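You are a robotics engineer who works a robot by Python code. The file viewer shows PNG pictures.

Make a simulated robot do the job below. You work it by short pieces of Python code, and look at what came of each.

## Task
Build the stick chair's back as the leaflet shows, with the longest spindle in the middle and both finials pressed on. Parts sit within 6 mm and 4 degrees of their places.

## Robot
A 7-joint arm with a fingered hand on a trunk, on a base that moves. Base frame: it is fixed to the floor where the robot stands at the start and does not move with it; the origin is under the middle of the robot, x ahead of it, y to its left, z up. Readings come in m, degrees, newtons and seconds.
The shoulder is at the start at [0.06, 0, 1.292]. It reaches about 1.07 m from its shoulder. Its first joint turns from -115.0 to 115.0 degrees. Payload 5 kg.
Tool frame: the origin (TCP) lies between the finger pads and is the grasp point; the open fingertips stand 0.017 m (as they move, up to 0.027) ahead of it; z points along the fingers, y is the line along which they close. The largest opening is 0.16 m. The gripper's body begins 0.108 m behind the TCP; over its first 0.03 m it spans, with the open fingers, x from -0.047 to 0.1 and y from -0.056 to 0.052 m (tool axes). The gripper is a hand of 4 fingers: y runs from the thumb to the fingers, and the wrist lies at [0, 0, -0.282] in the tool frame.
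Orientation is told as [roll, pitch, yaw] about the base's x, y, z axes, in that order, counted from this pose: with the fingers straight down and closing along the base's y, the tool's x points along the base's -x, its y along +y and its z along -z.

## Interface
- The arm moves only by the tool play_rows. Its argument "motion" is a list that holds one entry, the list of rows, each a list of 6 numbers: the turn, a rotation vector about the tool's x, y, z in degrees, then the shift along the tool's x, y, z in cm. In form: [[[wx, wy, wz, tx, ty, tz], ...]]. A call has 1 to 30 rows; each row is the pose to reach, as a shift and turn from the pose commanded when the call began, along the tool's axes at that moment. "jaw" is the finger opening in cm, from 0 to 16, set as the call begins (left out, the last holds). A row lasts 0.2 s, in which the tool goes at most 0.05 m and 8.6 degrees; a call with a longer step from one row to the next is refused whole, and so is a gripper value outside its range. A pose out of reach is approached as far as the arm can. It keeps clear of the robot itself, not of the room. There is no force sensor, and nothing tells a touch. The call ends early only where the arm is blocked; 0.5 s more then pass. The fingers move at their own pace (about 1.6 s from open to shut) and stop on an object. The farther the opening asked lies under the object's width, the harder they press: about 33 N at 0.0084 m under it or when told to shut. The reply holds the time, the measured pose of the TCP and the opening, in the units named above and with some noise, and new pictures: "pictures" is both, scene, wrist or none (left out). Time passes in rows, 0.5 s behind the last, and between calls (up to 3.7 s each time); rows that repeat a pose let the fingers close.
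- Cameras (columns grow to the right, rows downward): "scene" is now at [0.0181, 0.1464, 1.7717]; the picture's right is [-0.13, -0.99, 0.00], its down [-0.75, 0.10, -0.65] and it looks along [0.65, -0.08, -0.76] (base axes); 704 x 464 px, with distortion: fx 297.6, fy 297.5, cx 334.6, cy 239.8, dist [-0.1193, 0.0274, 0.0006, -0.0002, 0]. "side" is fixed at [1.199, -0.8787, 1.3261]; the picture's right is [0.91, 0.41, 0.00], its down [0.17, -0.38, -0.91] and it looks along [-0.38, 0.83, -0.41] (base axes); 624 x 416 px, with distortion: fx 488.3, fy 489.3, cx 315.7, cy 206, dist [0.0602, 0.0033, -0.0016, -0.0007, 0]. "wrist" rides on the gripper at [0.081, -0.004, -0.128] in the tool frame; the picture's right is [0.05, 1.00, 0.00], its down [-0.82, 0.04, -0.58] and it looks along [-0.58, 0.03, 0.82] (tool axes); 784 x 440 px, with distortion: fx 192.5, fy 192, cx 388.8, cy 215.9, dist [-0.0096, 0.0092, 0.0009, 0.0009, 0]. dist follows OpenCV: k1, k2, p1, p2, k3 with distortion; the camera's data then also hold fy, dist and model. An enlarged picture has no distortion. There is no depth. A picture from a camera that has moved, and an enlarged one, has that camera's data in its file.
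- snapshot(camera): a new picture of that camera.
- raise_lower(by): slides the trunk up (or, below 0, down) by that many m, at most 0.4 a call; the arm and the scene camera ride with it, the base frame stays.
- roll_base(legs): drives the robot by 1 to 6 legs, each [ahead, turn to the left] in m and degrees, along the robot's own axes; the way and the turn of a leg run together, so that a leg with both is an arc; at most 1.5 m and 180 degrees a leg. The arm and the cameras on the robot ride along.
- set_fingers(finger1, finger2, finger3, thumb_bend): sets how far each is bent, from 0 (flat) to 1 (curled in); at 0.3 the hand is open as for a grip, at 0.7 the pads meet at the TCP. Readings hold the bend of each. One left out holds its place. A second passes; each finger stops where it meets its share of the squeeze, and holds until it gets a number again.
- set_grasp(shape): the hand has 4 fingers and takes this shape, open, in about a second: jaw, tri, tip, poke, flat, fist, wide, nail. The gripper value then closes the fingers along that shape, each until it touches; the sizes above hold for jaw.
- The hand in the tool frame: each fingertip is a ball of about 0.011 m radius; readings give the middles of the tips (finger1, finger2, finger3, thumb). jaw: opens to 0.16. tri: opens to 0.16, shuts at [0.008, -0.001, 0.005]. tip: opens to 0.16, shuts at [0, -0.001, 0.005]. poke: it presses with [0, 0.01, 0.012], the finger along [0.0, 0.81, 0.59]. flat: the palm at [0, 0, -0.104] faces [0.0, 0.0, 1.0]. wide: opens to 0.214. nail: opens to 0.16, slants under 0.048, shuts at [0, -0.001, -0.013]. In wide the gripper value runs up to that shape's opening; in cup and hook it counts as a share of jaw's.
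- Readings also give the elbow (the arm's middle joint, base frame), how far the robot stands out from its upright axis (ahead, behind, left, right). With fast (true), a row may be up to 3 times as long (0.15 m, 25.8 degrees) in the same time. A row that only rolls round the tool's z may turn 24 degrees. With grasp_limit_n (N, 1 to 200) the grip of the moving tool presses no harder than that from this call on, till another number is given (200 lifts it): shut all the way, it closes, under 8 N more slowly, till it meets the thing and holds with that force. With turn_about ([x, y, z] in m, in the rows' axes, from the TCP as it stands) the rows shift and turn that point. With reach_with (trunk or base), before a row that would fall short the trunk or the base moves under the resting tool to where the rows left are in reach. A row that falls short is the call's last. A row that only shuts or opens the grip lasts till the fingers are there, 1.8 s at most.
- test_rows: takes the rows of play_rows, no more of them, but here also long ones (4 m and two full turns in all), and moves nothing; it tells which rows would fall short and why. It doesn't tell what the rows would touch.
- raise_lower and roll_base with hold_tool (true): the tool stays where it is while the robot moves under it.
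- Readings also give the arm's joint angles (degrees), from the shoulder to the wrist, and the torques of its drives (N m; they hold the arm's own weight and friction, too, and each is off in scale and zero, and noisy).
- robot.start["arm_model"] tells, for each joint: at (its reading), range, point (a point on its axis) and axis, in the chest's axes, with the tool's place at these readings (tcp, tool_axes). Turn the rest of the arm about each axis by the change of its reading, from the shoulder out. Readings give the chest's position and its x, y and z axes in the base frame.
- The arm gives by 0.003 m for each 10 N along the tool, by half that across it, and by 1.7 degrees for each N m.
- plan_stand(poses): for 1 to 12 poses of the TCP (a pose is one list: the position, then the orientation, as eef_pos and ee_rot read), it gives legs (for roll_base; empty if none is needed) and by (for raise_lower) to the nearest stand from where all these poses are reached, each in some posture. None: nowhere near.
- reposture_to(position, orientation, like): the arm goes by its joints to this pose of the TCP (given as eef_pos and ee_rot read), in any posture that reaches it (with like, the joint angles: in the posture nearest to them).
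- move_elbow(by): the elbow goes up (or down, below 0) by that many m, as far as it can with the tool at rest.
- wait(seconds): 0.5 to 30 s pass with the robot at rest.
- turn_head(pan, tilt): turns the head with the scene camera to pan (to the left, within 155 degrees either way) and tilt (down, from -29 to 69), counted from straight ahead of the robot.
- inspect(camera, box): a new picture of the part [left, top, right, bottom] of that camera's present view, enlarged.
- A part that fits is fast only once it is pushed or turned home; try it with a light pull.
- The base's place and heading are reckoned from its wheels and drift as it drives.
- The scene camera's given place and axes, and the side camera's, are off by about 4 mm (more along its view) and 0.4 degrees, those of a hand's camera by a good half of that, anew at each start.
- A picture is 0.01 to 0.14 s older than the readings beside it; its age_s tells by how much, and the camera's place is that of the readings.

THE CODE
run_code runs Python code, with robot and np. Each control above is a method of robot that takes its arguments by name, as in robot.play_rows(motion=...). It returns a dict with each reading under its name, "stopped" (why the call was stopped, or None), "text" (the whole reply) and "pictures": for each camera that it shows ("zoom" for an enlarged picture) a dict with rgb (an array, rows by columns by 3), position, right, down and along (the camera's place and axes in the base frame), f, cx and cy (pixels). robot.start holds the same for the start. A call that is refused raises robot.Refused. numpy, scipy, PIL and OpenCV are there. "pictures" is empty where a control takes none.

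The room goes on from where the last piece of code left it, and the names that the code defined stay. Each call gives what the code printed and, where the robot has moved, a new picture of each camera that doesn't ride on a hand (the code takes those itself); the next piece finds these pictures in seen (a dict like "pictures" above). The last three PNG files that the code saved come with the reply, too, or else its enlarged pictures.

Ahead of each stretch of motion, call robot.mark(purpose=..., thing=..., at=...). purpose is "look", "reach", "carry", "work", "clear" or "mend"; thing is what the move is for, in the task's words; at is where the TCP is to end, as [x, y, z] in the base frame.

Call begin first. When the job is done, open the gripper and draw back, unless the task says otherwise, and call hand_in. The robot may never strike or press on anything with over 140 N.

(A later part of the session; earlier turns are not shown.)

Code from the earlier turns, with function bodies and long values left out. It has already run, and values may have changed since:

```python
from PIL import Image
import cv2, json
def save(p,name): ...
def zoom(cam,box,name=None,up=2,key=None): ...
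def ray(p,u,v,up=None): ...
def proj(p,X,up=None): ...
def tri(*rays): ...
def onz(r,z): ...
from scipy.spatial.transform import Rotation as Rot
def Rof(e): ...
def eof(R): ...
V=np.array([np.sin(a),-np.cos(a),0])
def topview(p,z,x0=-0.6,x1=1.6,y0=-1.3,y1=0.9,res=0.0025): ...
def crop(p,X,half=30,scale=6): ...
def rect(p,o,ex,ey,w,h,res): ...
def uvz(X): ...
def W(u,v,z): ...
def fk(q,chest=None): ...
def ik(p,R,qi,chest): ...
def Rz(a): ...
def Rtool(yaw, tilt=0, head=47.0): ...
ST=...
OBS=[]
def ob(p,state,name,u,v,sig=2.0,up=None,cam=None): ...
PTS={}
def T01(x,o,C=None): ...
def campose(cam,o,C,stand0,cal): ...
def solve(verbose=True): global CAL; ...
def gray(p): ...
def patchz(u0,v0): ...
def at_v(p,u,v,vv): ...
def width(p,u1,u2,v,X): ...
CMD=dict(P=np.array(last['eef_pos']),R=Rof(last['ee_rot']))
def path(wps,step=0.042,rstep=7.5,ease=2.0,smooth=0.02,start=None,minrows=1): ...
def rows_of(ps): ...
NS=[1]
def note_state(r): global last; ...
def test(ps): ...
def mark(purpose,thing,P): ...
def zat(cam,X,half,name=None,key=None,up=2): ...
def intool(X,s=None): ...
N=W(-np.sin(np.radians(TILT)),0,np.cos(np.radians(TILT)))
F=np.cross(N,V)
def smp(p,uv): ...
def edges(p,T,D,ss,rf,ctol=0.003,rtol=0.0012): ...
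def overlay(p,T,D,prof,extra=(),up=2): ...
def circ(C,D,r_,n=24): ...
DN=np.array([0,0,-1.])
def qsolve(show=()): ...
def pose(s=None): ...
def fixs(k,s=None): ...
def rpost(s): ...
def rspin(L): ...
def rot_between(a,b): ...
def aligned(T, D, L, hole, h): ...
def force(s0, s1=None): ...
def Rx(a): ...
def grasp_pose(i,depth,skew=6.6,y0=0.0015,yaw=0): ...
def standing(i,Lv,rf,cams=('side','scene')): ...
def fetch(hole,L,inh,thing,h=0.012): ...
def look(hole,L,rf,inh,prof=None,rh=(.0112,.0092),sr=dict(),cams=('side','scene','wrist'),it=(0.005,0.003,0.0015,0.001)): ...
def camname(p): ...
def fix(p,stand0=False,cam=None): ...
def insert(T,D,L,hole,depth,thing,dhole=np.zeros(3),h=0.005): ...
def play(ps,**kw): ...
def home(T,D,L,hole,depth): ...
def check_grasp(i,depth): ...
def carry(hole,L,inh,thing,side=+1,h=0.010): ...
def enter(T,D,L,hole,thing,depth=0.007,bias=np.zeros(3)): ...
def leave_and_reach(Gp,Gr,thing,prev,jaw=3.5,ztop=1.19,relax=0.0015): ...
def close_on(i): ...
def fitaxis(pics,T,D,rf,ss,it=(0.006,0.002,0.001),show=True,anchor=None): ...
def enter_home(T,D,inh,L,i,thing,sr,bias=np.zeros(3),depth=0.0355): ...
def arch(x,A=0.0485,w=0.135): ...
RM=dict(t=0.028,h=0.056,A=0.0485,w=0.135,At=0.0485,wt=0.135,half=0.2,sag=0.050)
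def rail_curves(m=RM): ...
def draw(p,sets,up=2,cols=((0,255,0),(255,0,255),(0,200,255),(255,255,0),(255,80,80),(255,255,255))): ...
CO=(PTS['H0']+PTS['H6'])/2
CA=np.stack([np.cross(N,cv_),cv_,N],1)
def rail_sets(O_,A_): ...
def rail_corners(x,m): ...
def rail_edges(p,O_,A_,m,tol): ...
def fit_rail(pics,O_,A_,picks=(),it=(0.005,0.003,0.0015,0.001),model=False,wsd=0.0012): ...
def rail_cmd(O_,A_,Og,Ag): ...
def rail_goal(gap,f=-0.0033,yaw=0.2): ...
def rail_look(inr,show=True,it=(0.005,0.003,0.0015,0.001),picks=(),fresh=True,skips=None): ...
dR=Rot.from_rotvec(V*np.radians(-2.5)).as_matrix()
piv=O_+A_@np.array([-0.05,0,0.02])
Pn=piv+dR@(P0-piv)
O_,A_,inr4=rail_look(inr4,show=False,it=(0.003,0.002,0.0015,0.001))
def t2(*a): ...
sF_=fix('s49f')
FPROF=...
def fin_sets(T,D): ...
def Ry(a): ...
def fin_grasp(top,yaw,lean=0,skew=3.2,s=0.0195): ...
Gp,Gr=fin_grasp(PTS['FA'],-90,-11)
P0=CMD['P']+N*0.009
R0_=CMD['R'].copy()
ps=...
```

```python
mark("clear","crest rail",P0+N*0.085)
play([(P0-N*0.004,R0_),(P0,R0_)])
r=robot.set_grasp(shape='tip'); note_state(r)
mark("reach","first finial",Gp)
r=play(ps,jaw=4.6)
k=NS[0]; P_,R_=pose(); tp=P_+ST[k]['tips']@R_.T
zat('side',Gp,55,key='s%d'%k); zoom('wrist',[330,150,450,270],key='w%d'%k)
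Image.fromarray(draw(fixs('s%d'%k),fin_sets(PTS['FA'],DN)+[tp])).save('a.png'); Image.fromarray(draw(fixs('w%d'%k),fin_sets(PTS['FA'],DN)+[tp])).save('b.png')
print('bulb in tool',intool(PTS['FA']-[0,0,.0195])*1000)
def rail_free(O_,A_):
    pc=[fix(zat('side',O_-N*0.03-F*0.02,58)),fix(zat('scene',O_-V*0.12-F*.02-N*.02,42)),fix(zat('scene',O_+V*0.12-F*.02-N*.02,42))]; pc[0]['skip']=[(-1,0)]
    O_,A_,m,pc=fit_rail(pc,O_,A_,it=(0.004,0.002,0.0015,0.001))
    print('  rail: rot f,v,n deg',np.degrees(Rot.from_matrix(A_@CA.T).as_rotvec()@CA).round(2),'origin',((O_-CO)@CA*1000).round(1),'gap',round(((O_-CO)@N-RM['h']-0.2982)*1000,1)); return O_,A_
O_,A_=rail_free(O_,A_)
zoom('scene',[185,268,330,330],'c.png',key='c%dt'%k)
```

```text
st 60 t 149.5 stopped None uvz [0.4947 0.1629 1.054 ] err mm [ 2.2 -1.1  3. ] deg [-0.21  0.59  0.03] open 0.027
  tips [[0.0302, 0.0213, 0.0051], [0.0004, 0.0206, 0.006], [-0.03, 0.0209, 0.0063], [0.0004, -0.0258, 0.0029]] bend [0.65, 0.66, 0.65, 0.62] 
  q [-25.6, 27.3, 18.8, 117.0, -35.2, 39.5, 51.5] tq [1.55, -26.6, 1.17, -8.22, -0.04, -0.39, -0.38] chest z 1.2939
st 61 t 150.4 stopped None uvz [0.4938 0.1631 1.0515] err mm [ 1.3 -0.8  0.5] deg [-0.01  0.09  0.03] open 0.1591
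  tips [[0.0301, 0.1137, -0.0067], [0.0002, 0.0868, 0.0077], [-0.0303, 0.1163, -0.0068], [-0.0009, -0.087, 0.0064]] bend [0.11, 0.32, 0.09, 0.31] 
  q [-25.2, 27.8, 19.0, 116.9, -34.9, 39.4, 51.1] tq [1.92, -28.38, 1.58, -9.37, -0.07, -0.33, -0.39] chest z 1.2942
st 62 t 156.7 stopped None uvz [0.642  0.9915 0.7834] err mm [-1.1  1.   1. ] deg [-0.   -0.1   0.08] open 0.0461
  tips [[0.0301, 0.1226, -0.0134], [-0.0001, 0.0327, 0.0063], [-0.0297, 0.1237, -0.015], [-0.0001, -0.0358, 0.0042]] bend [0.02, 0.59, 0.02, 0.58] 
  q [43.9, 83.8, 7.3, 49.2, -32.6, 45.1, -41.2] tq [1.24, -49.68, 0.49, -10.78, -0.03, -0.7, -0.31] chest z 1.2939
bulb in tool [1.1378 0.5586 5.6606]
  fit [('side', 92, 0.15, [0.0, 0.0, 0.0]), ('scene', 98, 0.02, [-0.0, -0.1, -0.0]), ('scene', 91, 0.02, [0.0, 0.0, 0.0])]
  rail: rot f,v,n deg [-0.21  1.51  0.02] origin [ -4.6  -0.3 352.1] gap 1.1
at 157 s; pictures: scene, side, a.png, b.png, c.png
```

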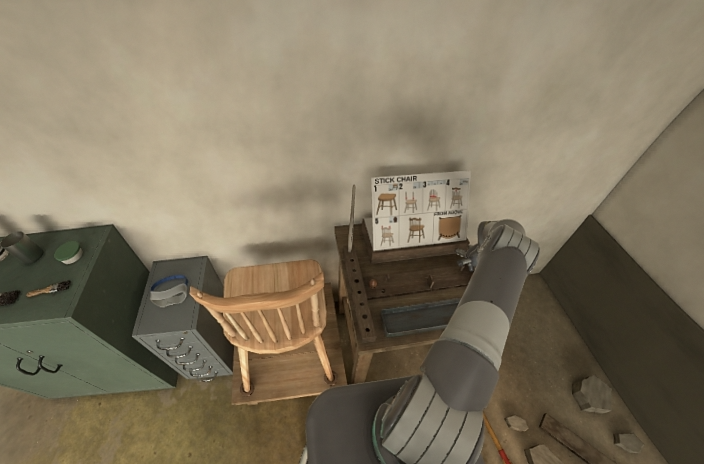

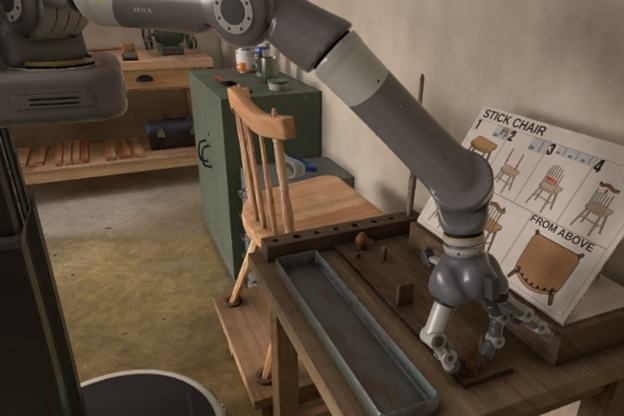

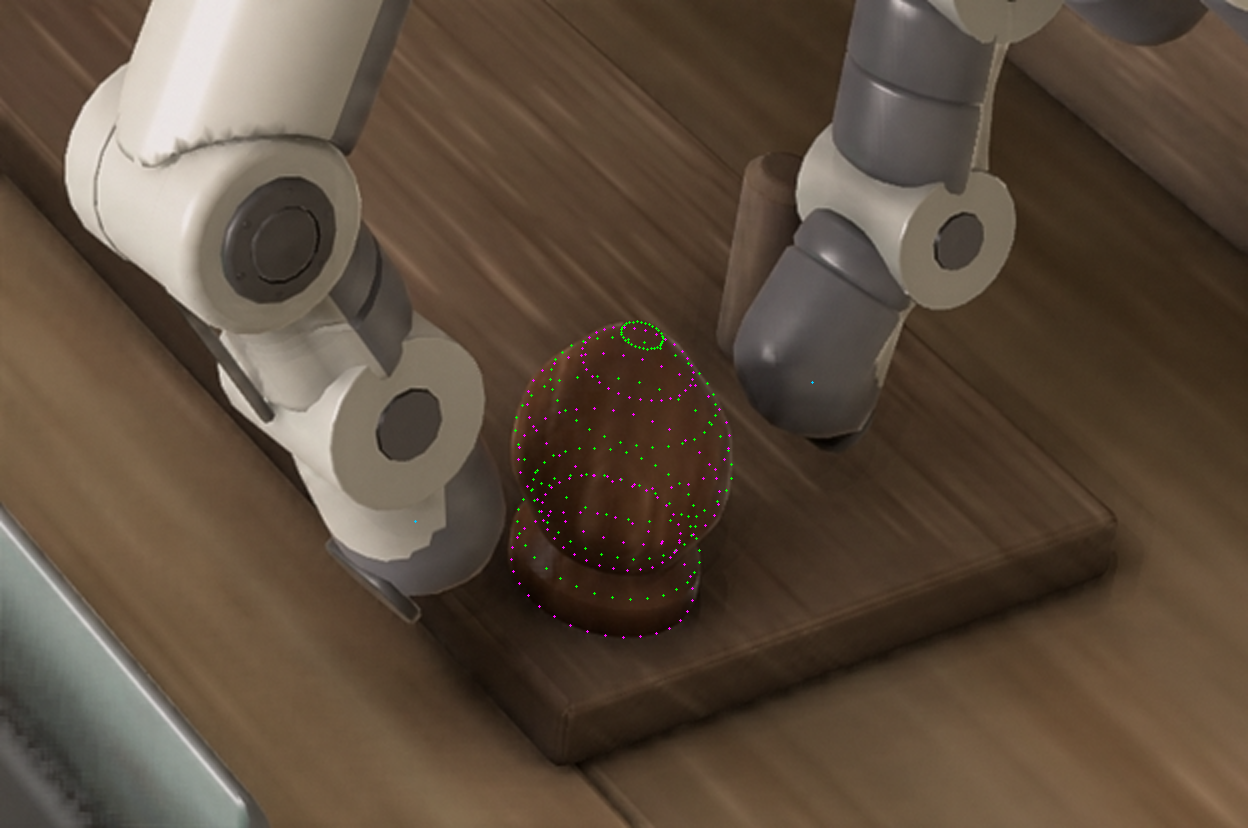

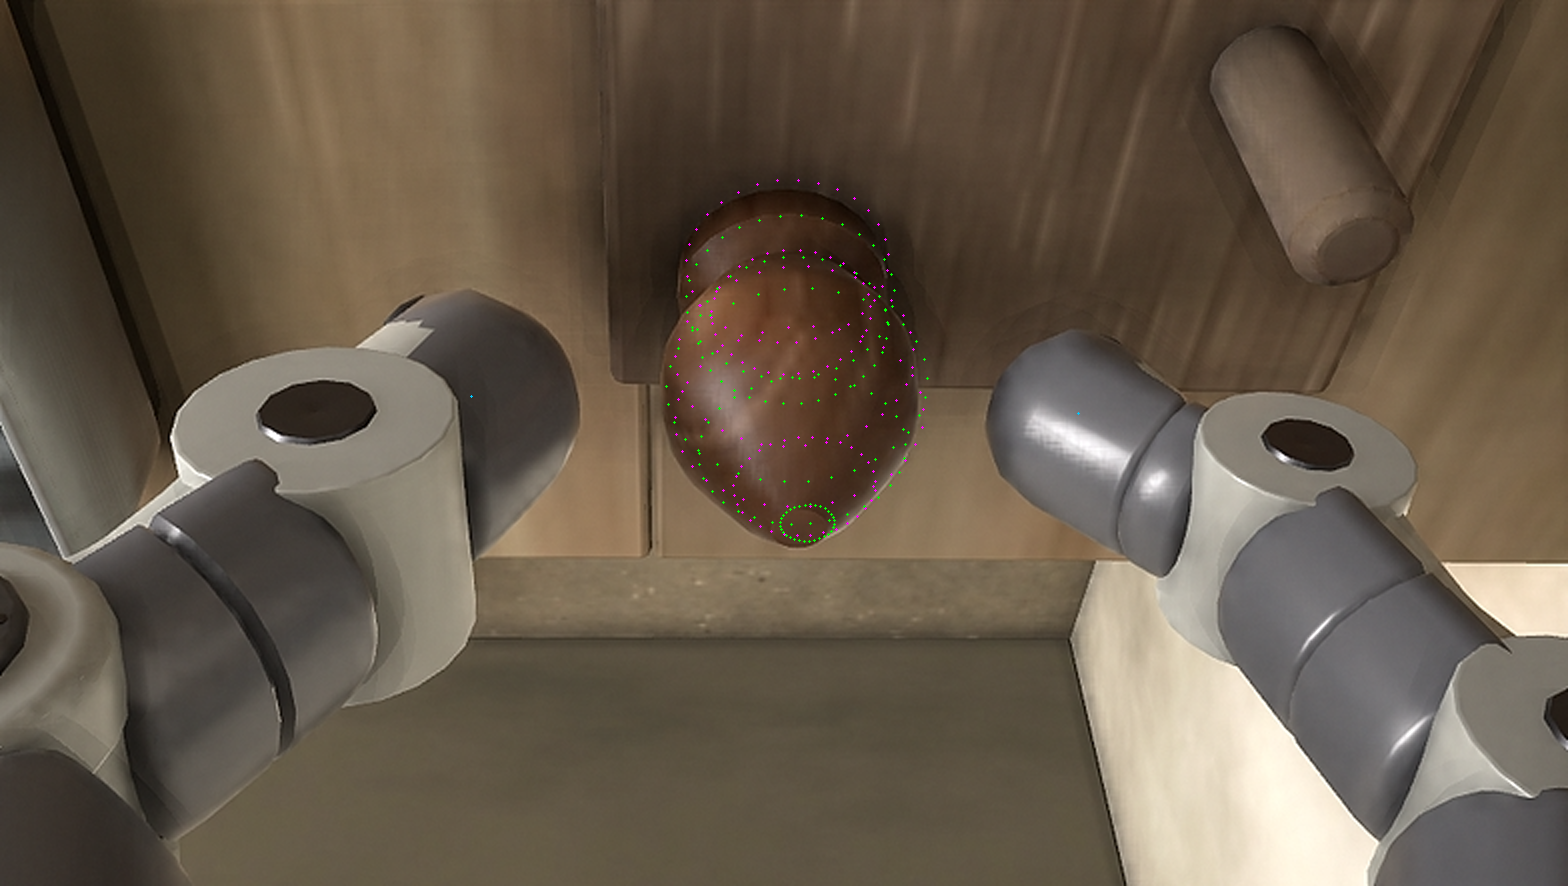

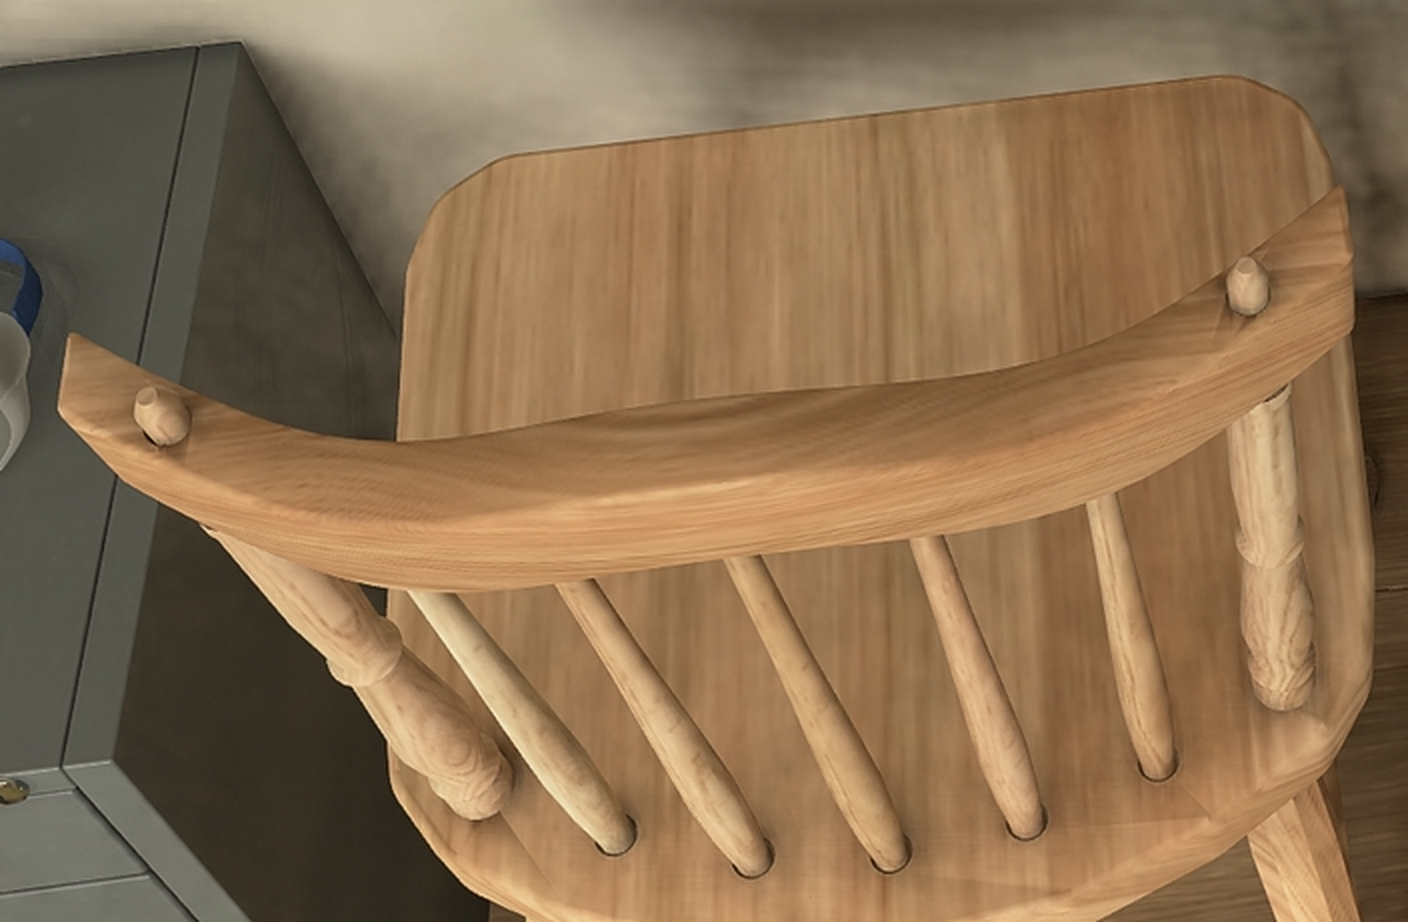

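```python
import inspect as _i
print(CMD, NS, FPROF)
zoom('wrist',[250,100,550,400],'w.png',key='w62b')
```

```text
{'P': array([ 1.163 , -0.2052,  0.7824]), 'R': array([[-0.7179,  0.6731,  0.1774],
       [ 0.6695,  0.7375, -0.0891],
       [-0.1908,  0.0548, -0.9801]])} [62] [(0, 0.0028), (0.005, 0.0075), (0.01, 0.0112), (0.015, 0.0137), (0.02, 0.0147), (0.025, 0.0137), (0.03, 0.0112), (0.0335, 0.0095), (0.036, 0.0125), (0.043, 0.0125)]
at 157 s; pictures: w.png
```

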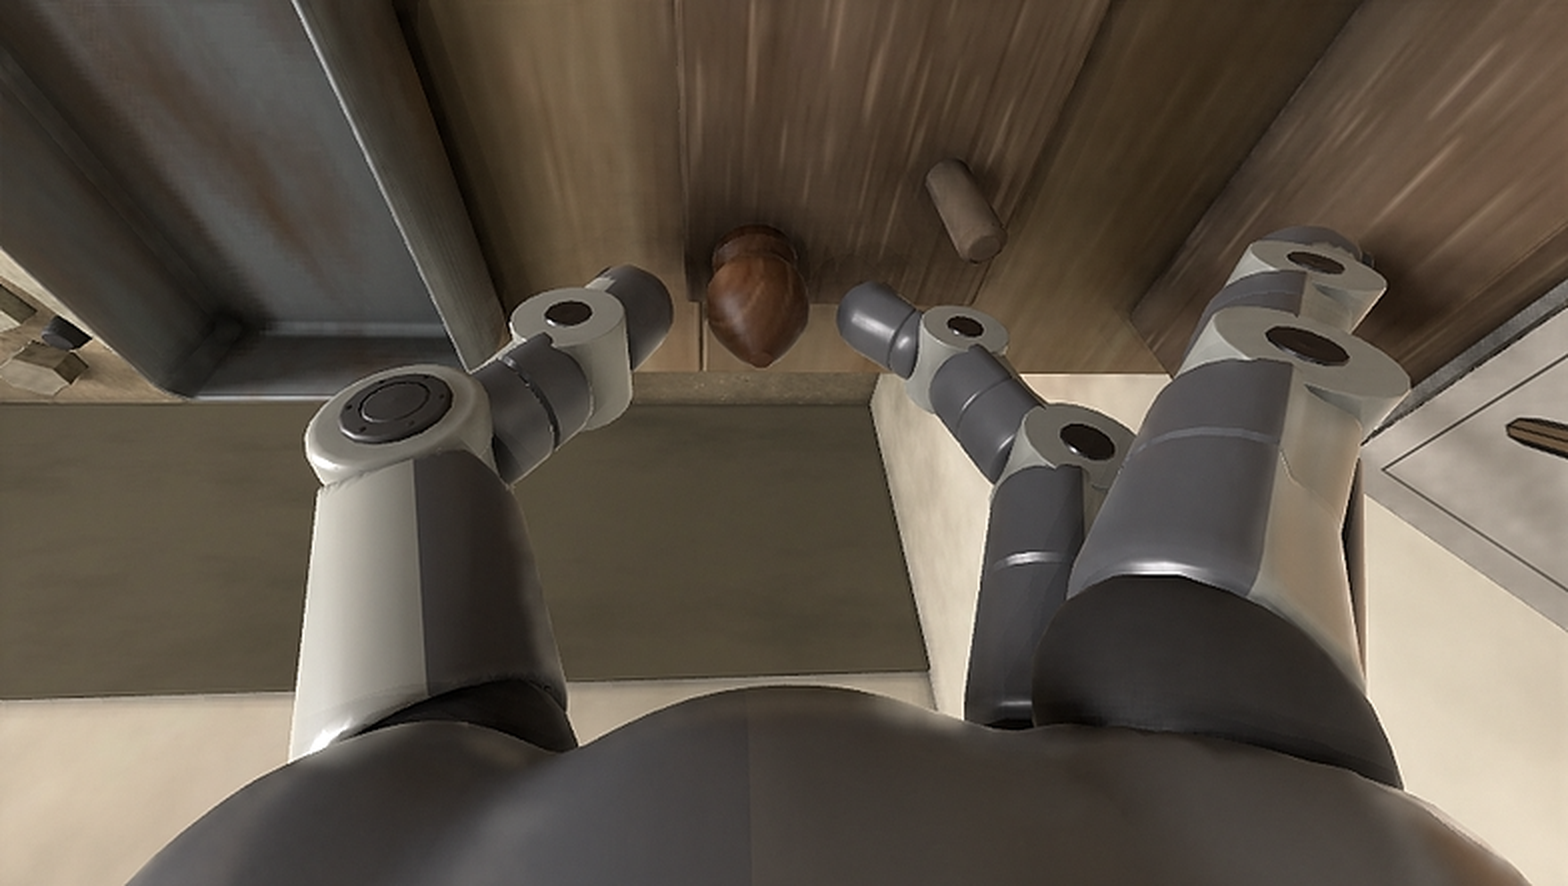

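```python
play([(CMD['P'],CMD['R'])],jaw=0)
zoom('wrist',[310,130,470,290],'w.png',key='w63')
zat('scene',PTS['FA'],45,'c.png','c63')
zat('side',PTS['FA'],45,'s.png','s63')
```

```text
st 63 t 158.4 stopped None uvz [0.6421 0.9915 0.7834] err mm [-1.   0.9  1. ] deg [-0.1  -0.1   0.08] open 0.0253
  tips [[0.0296, 0.1116, -0.0056], [0.0007, 0.0206, 0.0058], [-0.0302, 0.1134, -0.0049], [0.0005, -0.0238, 0.0036]] bend [0.12, 0.65, 0.12, 0.63] 
  q [43.9, 83.8, 7.3, 49.2, -32.6, 45.1, -41.2] tq [1.65, -49.61, 0.75, -10.3, -0.11, -0.71, -0.3] chest z 1.2938
at 158 s; pictures: scene, side, w.png, c.png, s.png
```

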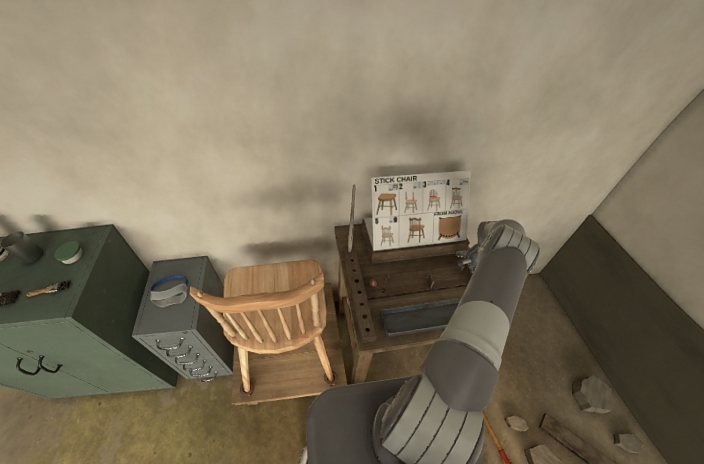

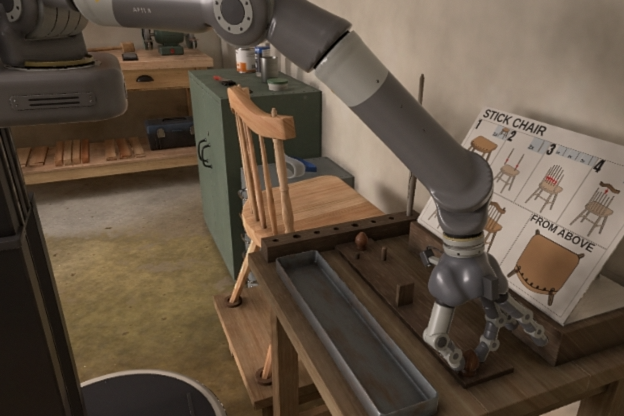

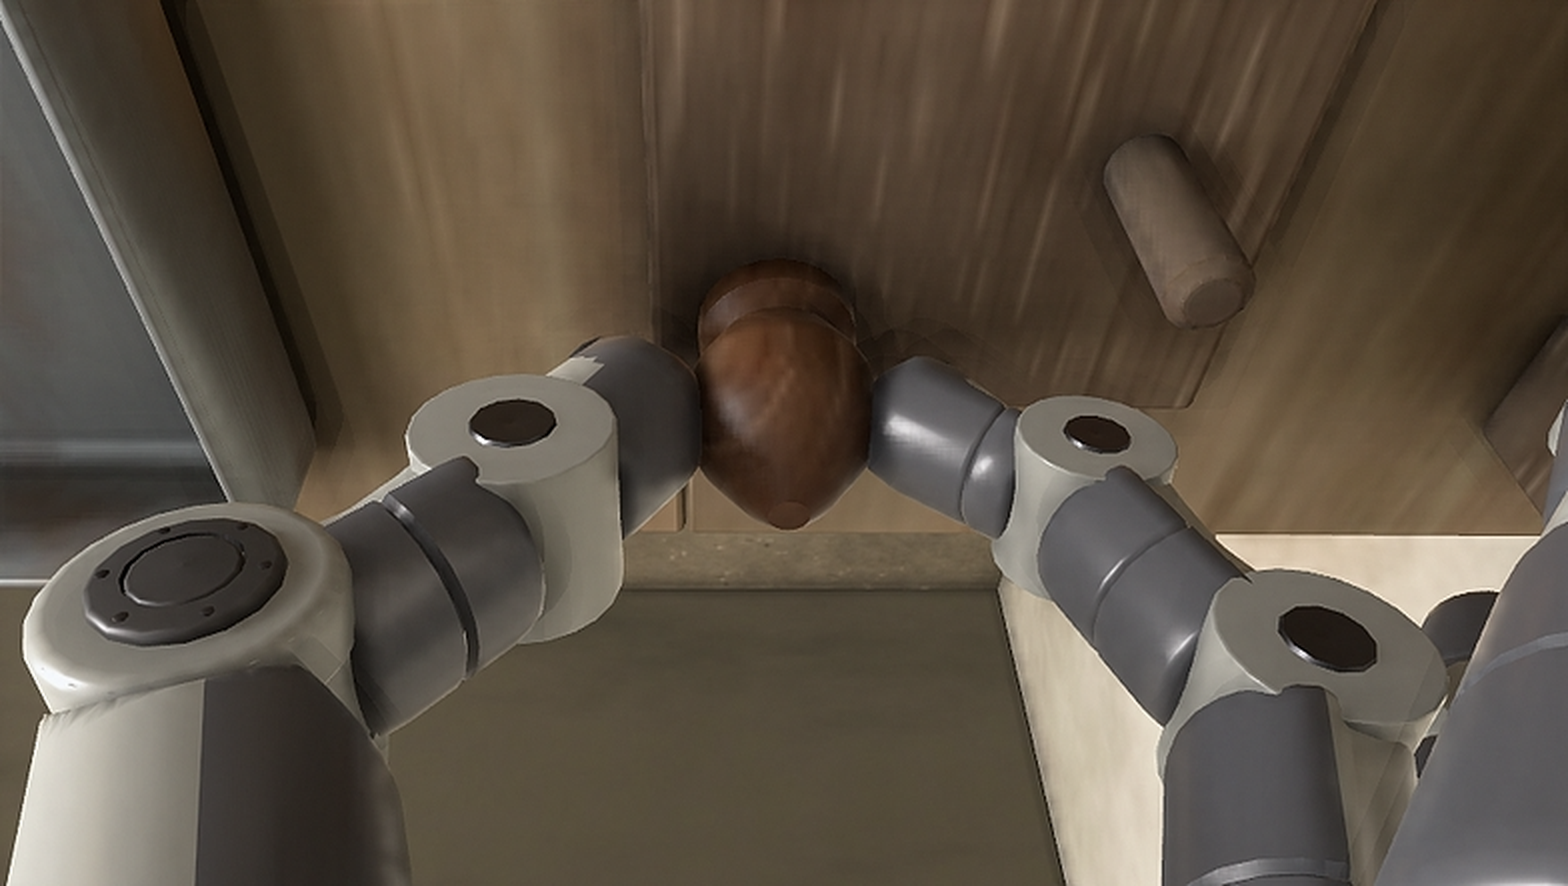

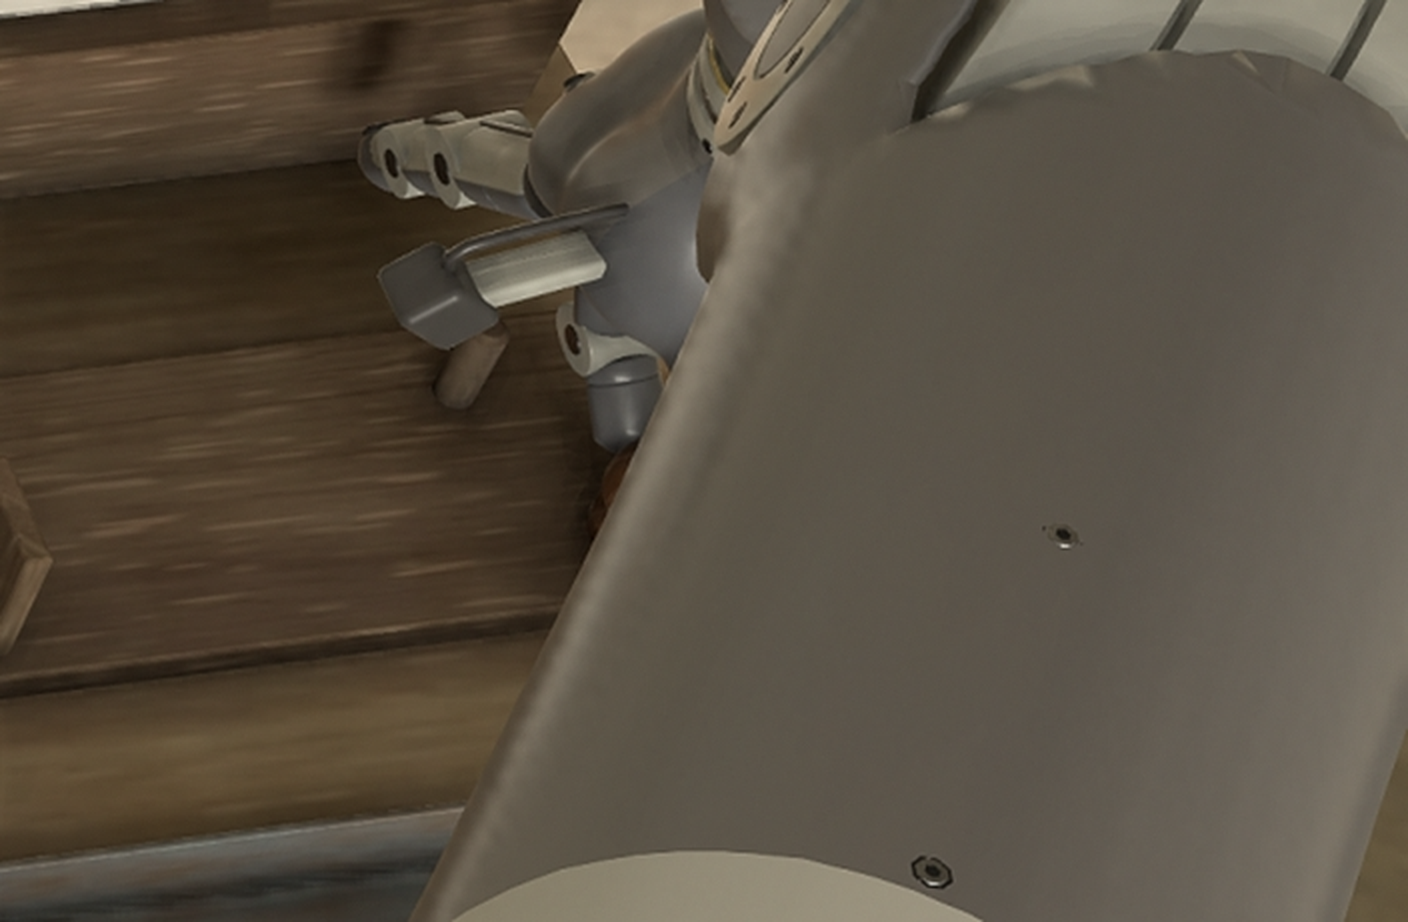

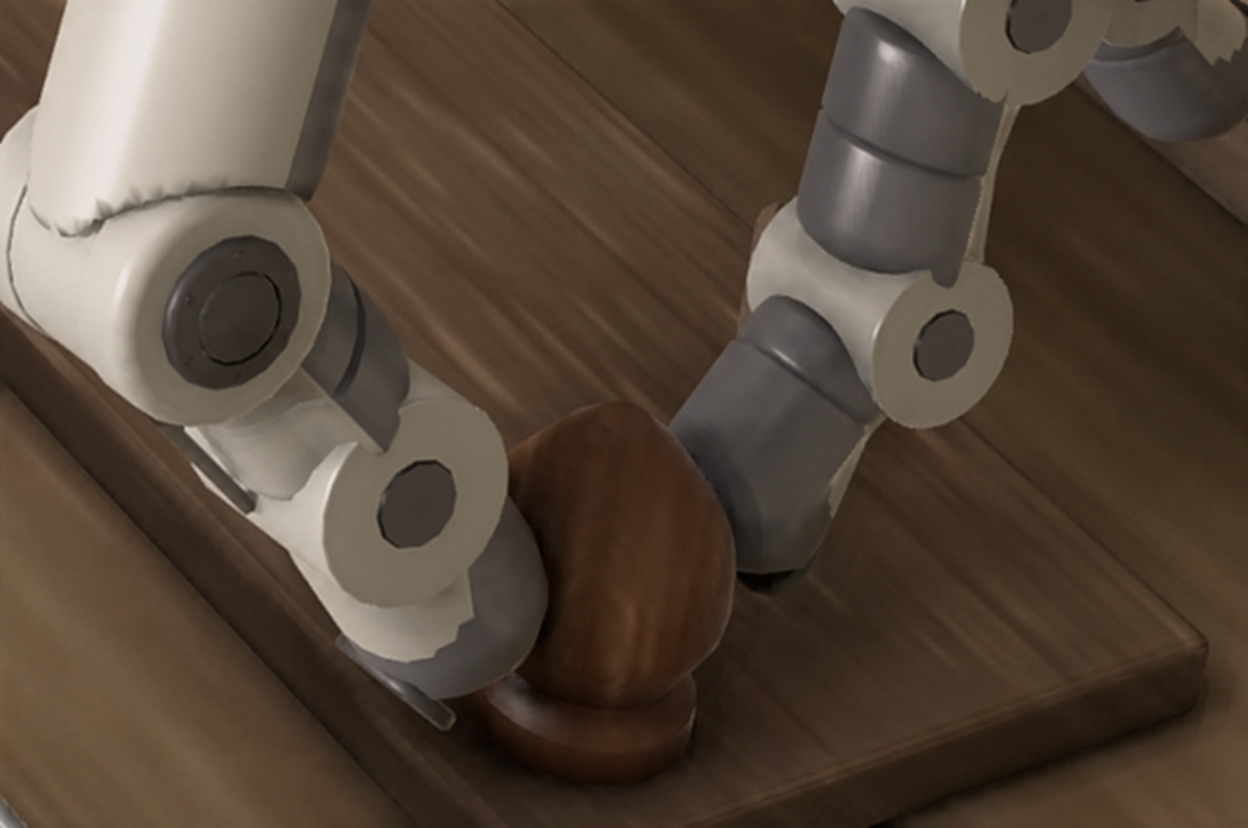

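```python
T6=PTS['H6']+N*.3725-F*.0045; T0=PTS['H0']+N*.3725-F*.0045
ims=[]
for nm,T in (('6',T6),('0',T0)):
    row=[]
    for c,h in (('side',26),('scene',20)):
        p=fix(zat(c,T-N*.01,h,None,c+'T'+nm))
        im=draw(p,[np.vstack([circ(T-N*s,N,r,24) for s,r in ((0,0.004),(0.02,0.0064))])],up=1)
        row.append(cv2.resize(im,(780,520)))
    ims.append(np.hstack(row))
Image.fromarray(np.vstack(ims)).save('a.png')
print(uvz(T6),uvz(T0))
```

```text
[0.5387 0.3291 1.0488] [0.5375 0.0005 1.0486]
at 158 s; pictures: a.png
```

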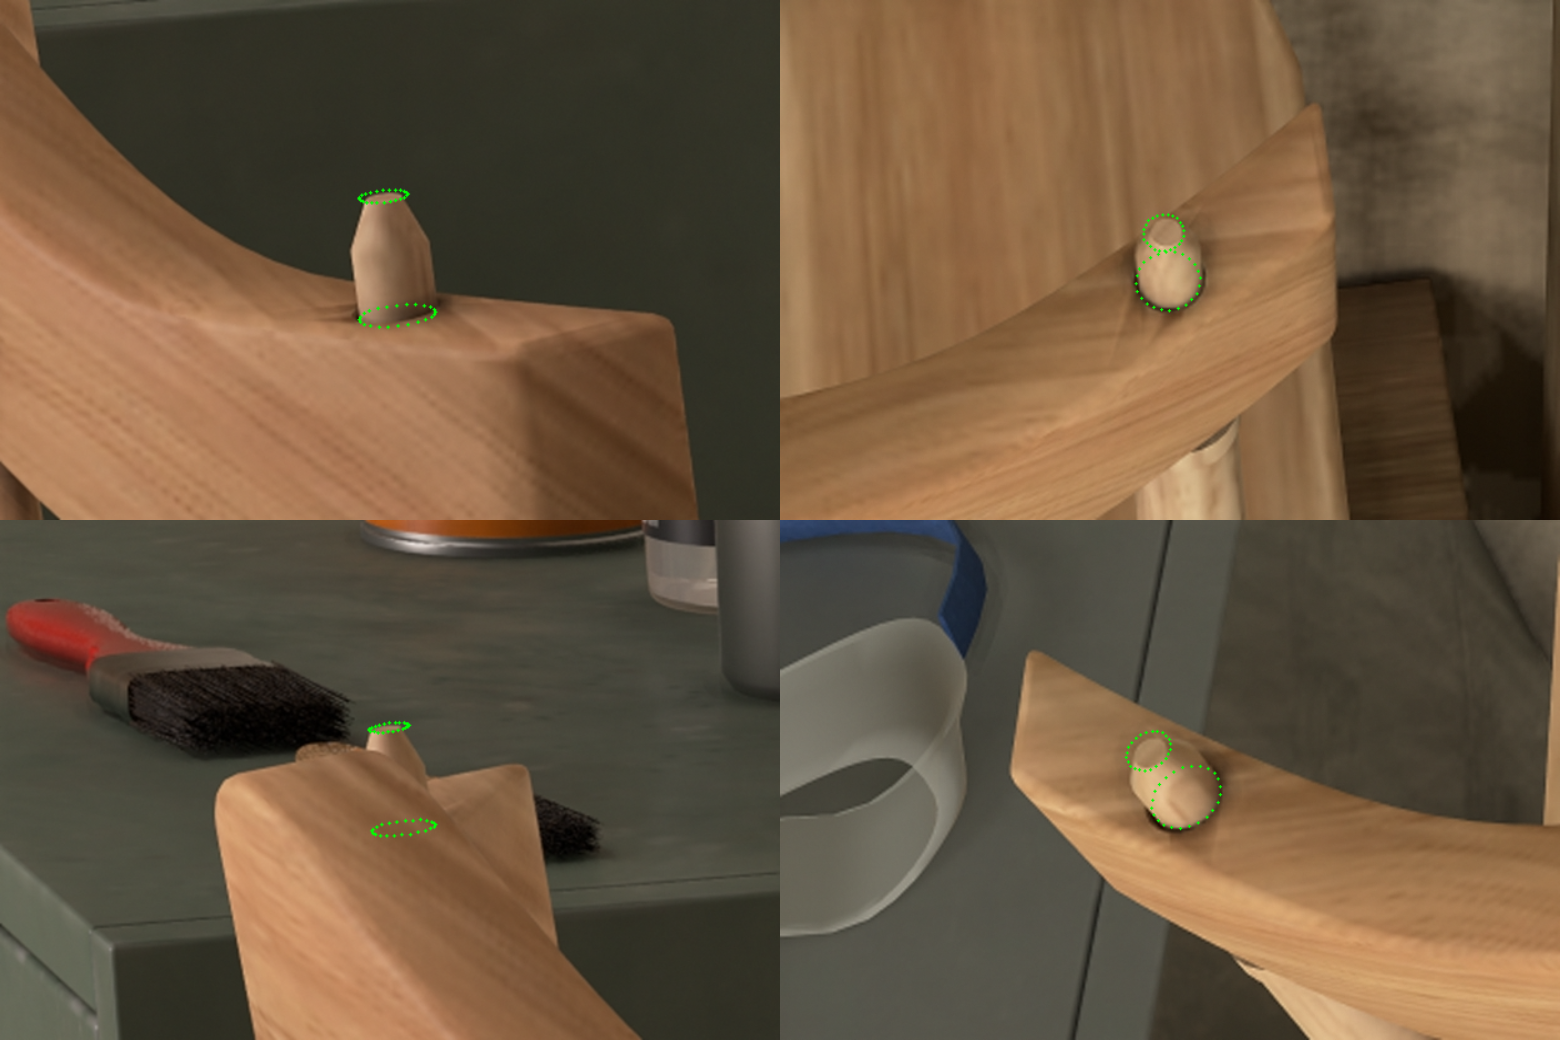

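```python
pw=fixs('w63',63); ps_=fix('s63')
T=PTS['FA'].copy()
a=draw(pw,fin_sets(T,DN)); b=draw(ps_,fin_sets(T,DN))
Image.fromarray(np.hstack([a[150:650,500:1100],b[328:828,300:900]])).save('a.png')
print('top in tool',intool(T), 'axis',ST[63]['R'].T@DN, CMD['R'].T@DN)
FT=CMD['R'].T@(T-CMD['P']); FD=CMD['R'].T@DN
print(FT*1000)
R6=rot_between(DN,-N)@CMD['R']
def finP(T,gap,R): return T+N*(gap+0.043)-R@FT
P6=finP(T6,0.008,R6); print(uvz(P6))
P0=CMD['P'].copy()
wps=[(P0+[0,0,0.03],None,0.015),(W(0.63,0.90,0.93),None),(W(0.56,0.50,1.125),R6),(P6+N*0.03,R6),(P6,R6,0.015)]
ps=path(wps,ease=2.0); print(len(ps)); 
for p,r in ps: print(uvz(p))
test(ps)
```

```text
top in tool [-0.0027  0.0015 -0.0134] axis [ 0.1925 -0.0531  0.9799] [ 0.1908 -0.0548  0.9801]
[ -3.7208   0.5685 -14.3119]
[0.5357 0.3282 1.0849]
25
[0.6431 0.9906 0.7861]
[0.6431 0.9906 0.7968]
[0.6423 0.9849 0.8155]
[0.6397 0.9671 0.8429]
[0.6361 0.9421 0.8754]
[0.6324 0.9167 0.9075]
[0.6278 0.8878 0.9333]
[0.6218 0.8529 0.953 ]
[0.6154 0.8166 0.9707]
[0.609  0.7802 0.9884]
[0.6027 0.7438 1.0061]
[0.5963 0.7075 1.0239]
[0.5899 0.6711 1.0416]
[0.5836 0.6347 1.0593]
[0.5772 0.5984 1.077 ]
[0.5709 0.562  1.0948]
[0.5645 0.5255 1.112 ]
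[0.5581 0.4875 1.1217]
[0.5519 0.4485 1.1219]
[0.5455 0.4079 1.1195]
[0.5391 0.3673 1.1171]
[0.5349 0.3378 1.1113]
[0.5344 0.3282 1.0994]
[0.5354 0.3282 1.0886]
[0.5357 0.3282 1.0849]
25 every row is in reach
fingertips at the last pose, as now bent (base frame): [[0.658, 0.271, 1.099], [0.621, 0.184, 1.082], [0.701, 0.231, 1.111], [0.59, 0.151, 1.078]]
at 158 s; pictures: scene, side, a.png
```

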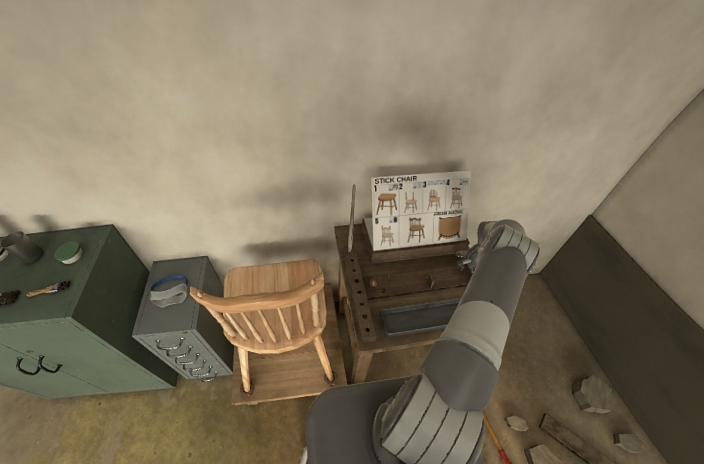

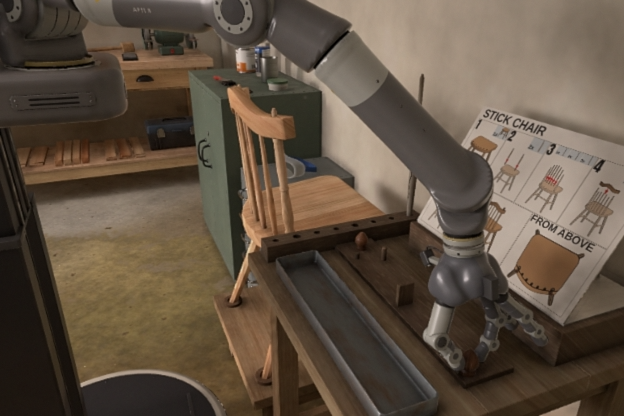

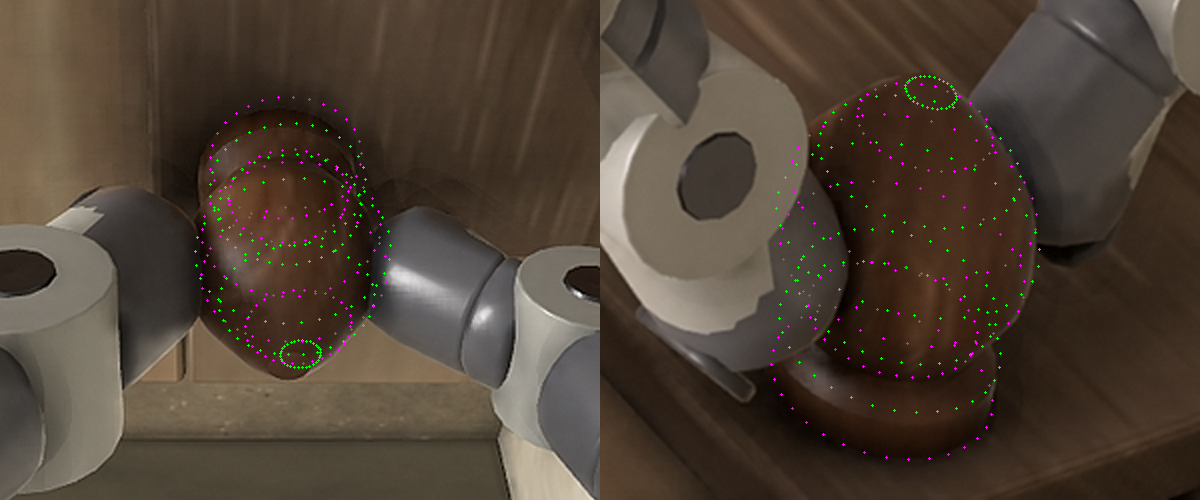

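```python
mark('carry','finial',P6)
play(ps)
zoom('wrist',[310,130,470,290],'w.png',key='w64')
zat('scene',T6+N*.015,24,'c.png','c64')
zat('side',T6+N*.015,36,'s.png','s64')
```

```text
st 64 t 163.8 stopped None uvz [0.5373 0.3275 1.0842] err mm [ 1.6 -0.7 -0.7] deg [ 0.06 -0.39 -0.37] open 0.0244
  tips [[0.0299, 0.0925, 0.0041], [0.0007, 0.0206, 0.0058], [-0.0298, 0.0917, 0.0068], [-0.0004, -0.0248, 0.0028]] bend [0.28, 0.65, 0.29, 0.63] 
  q [-16.0, 20.6, 12.5, 121.6, -40.6, 46.2, 37.7] tq [1.53, -27.37, 0.3, -9.09, -0.21, -0.36, -0.32] chest z 1.2935
at 164 s; pictures: scene, side, w.png, c.png, s.png
```

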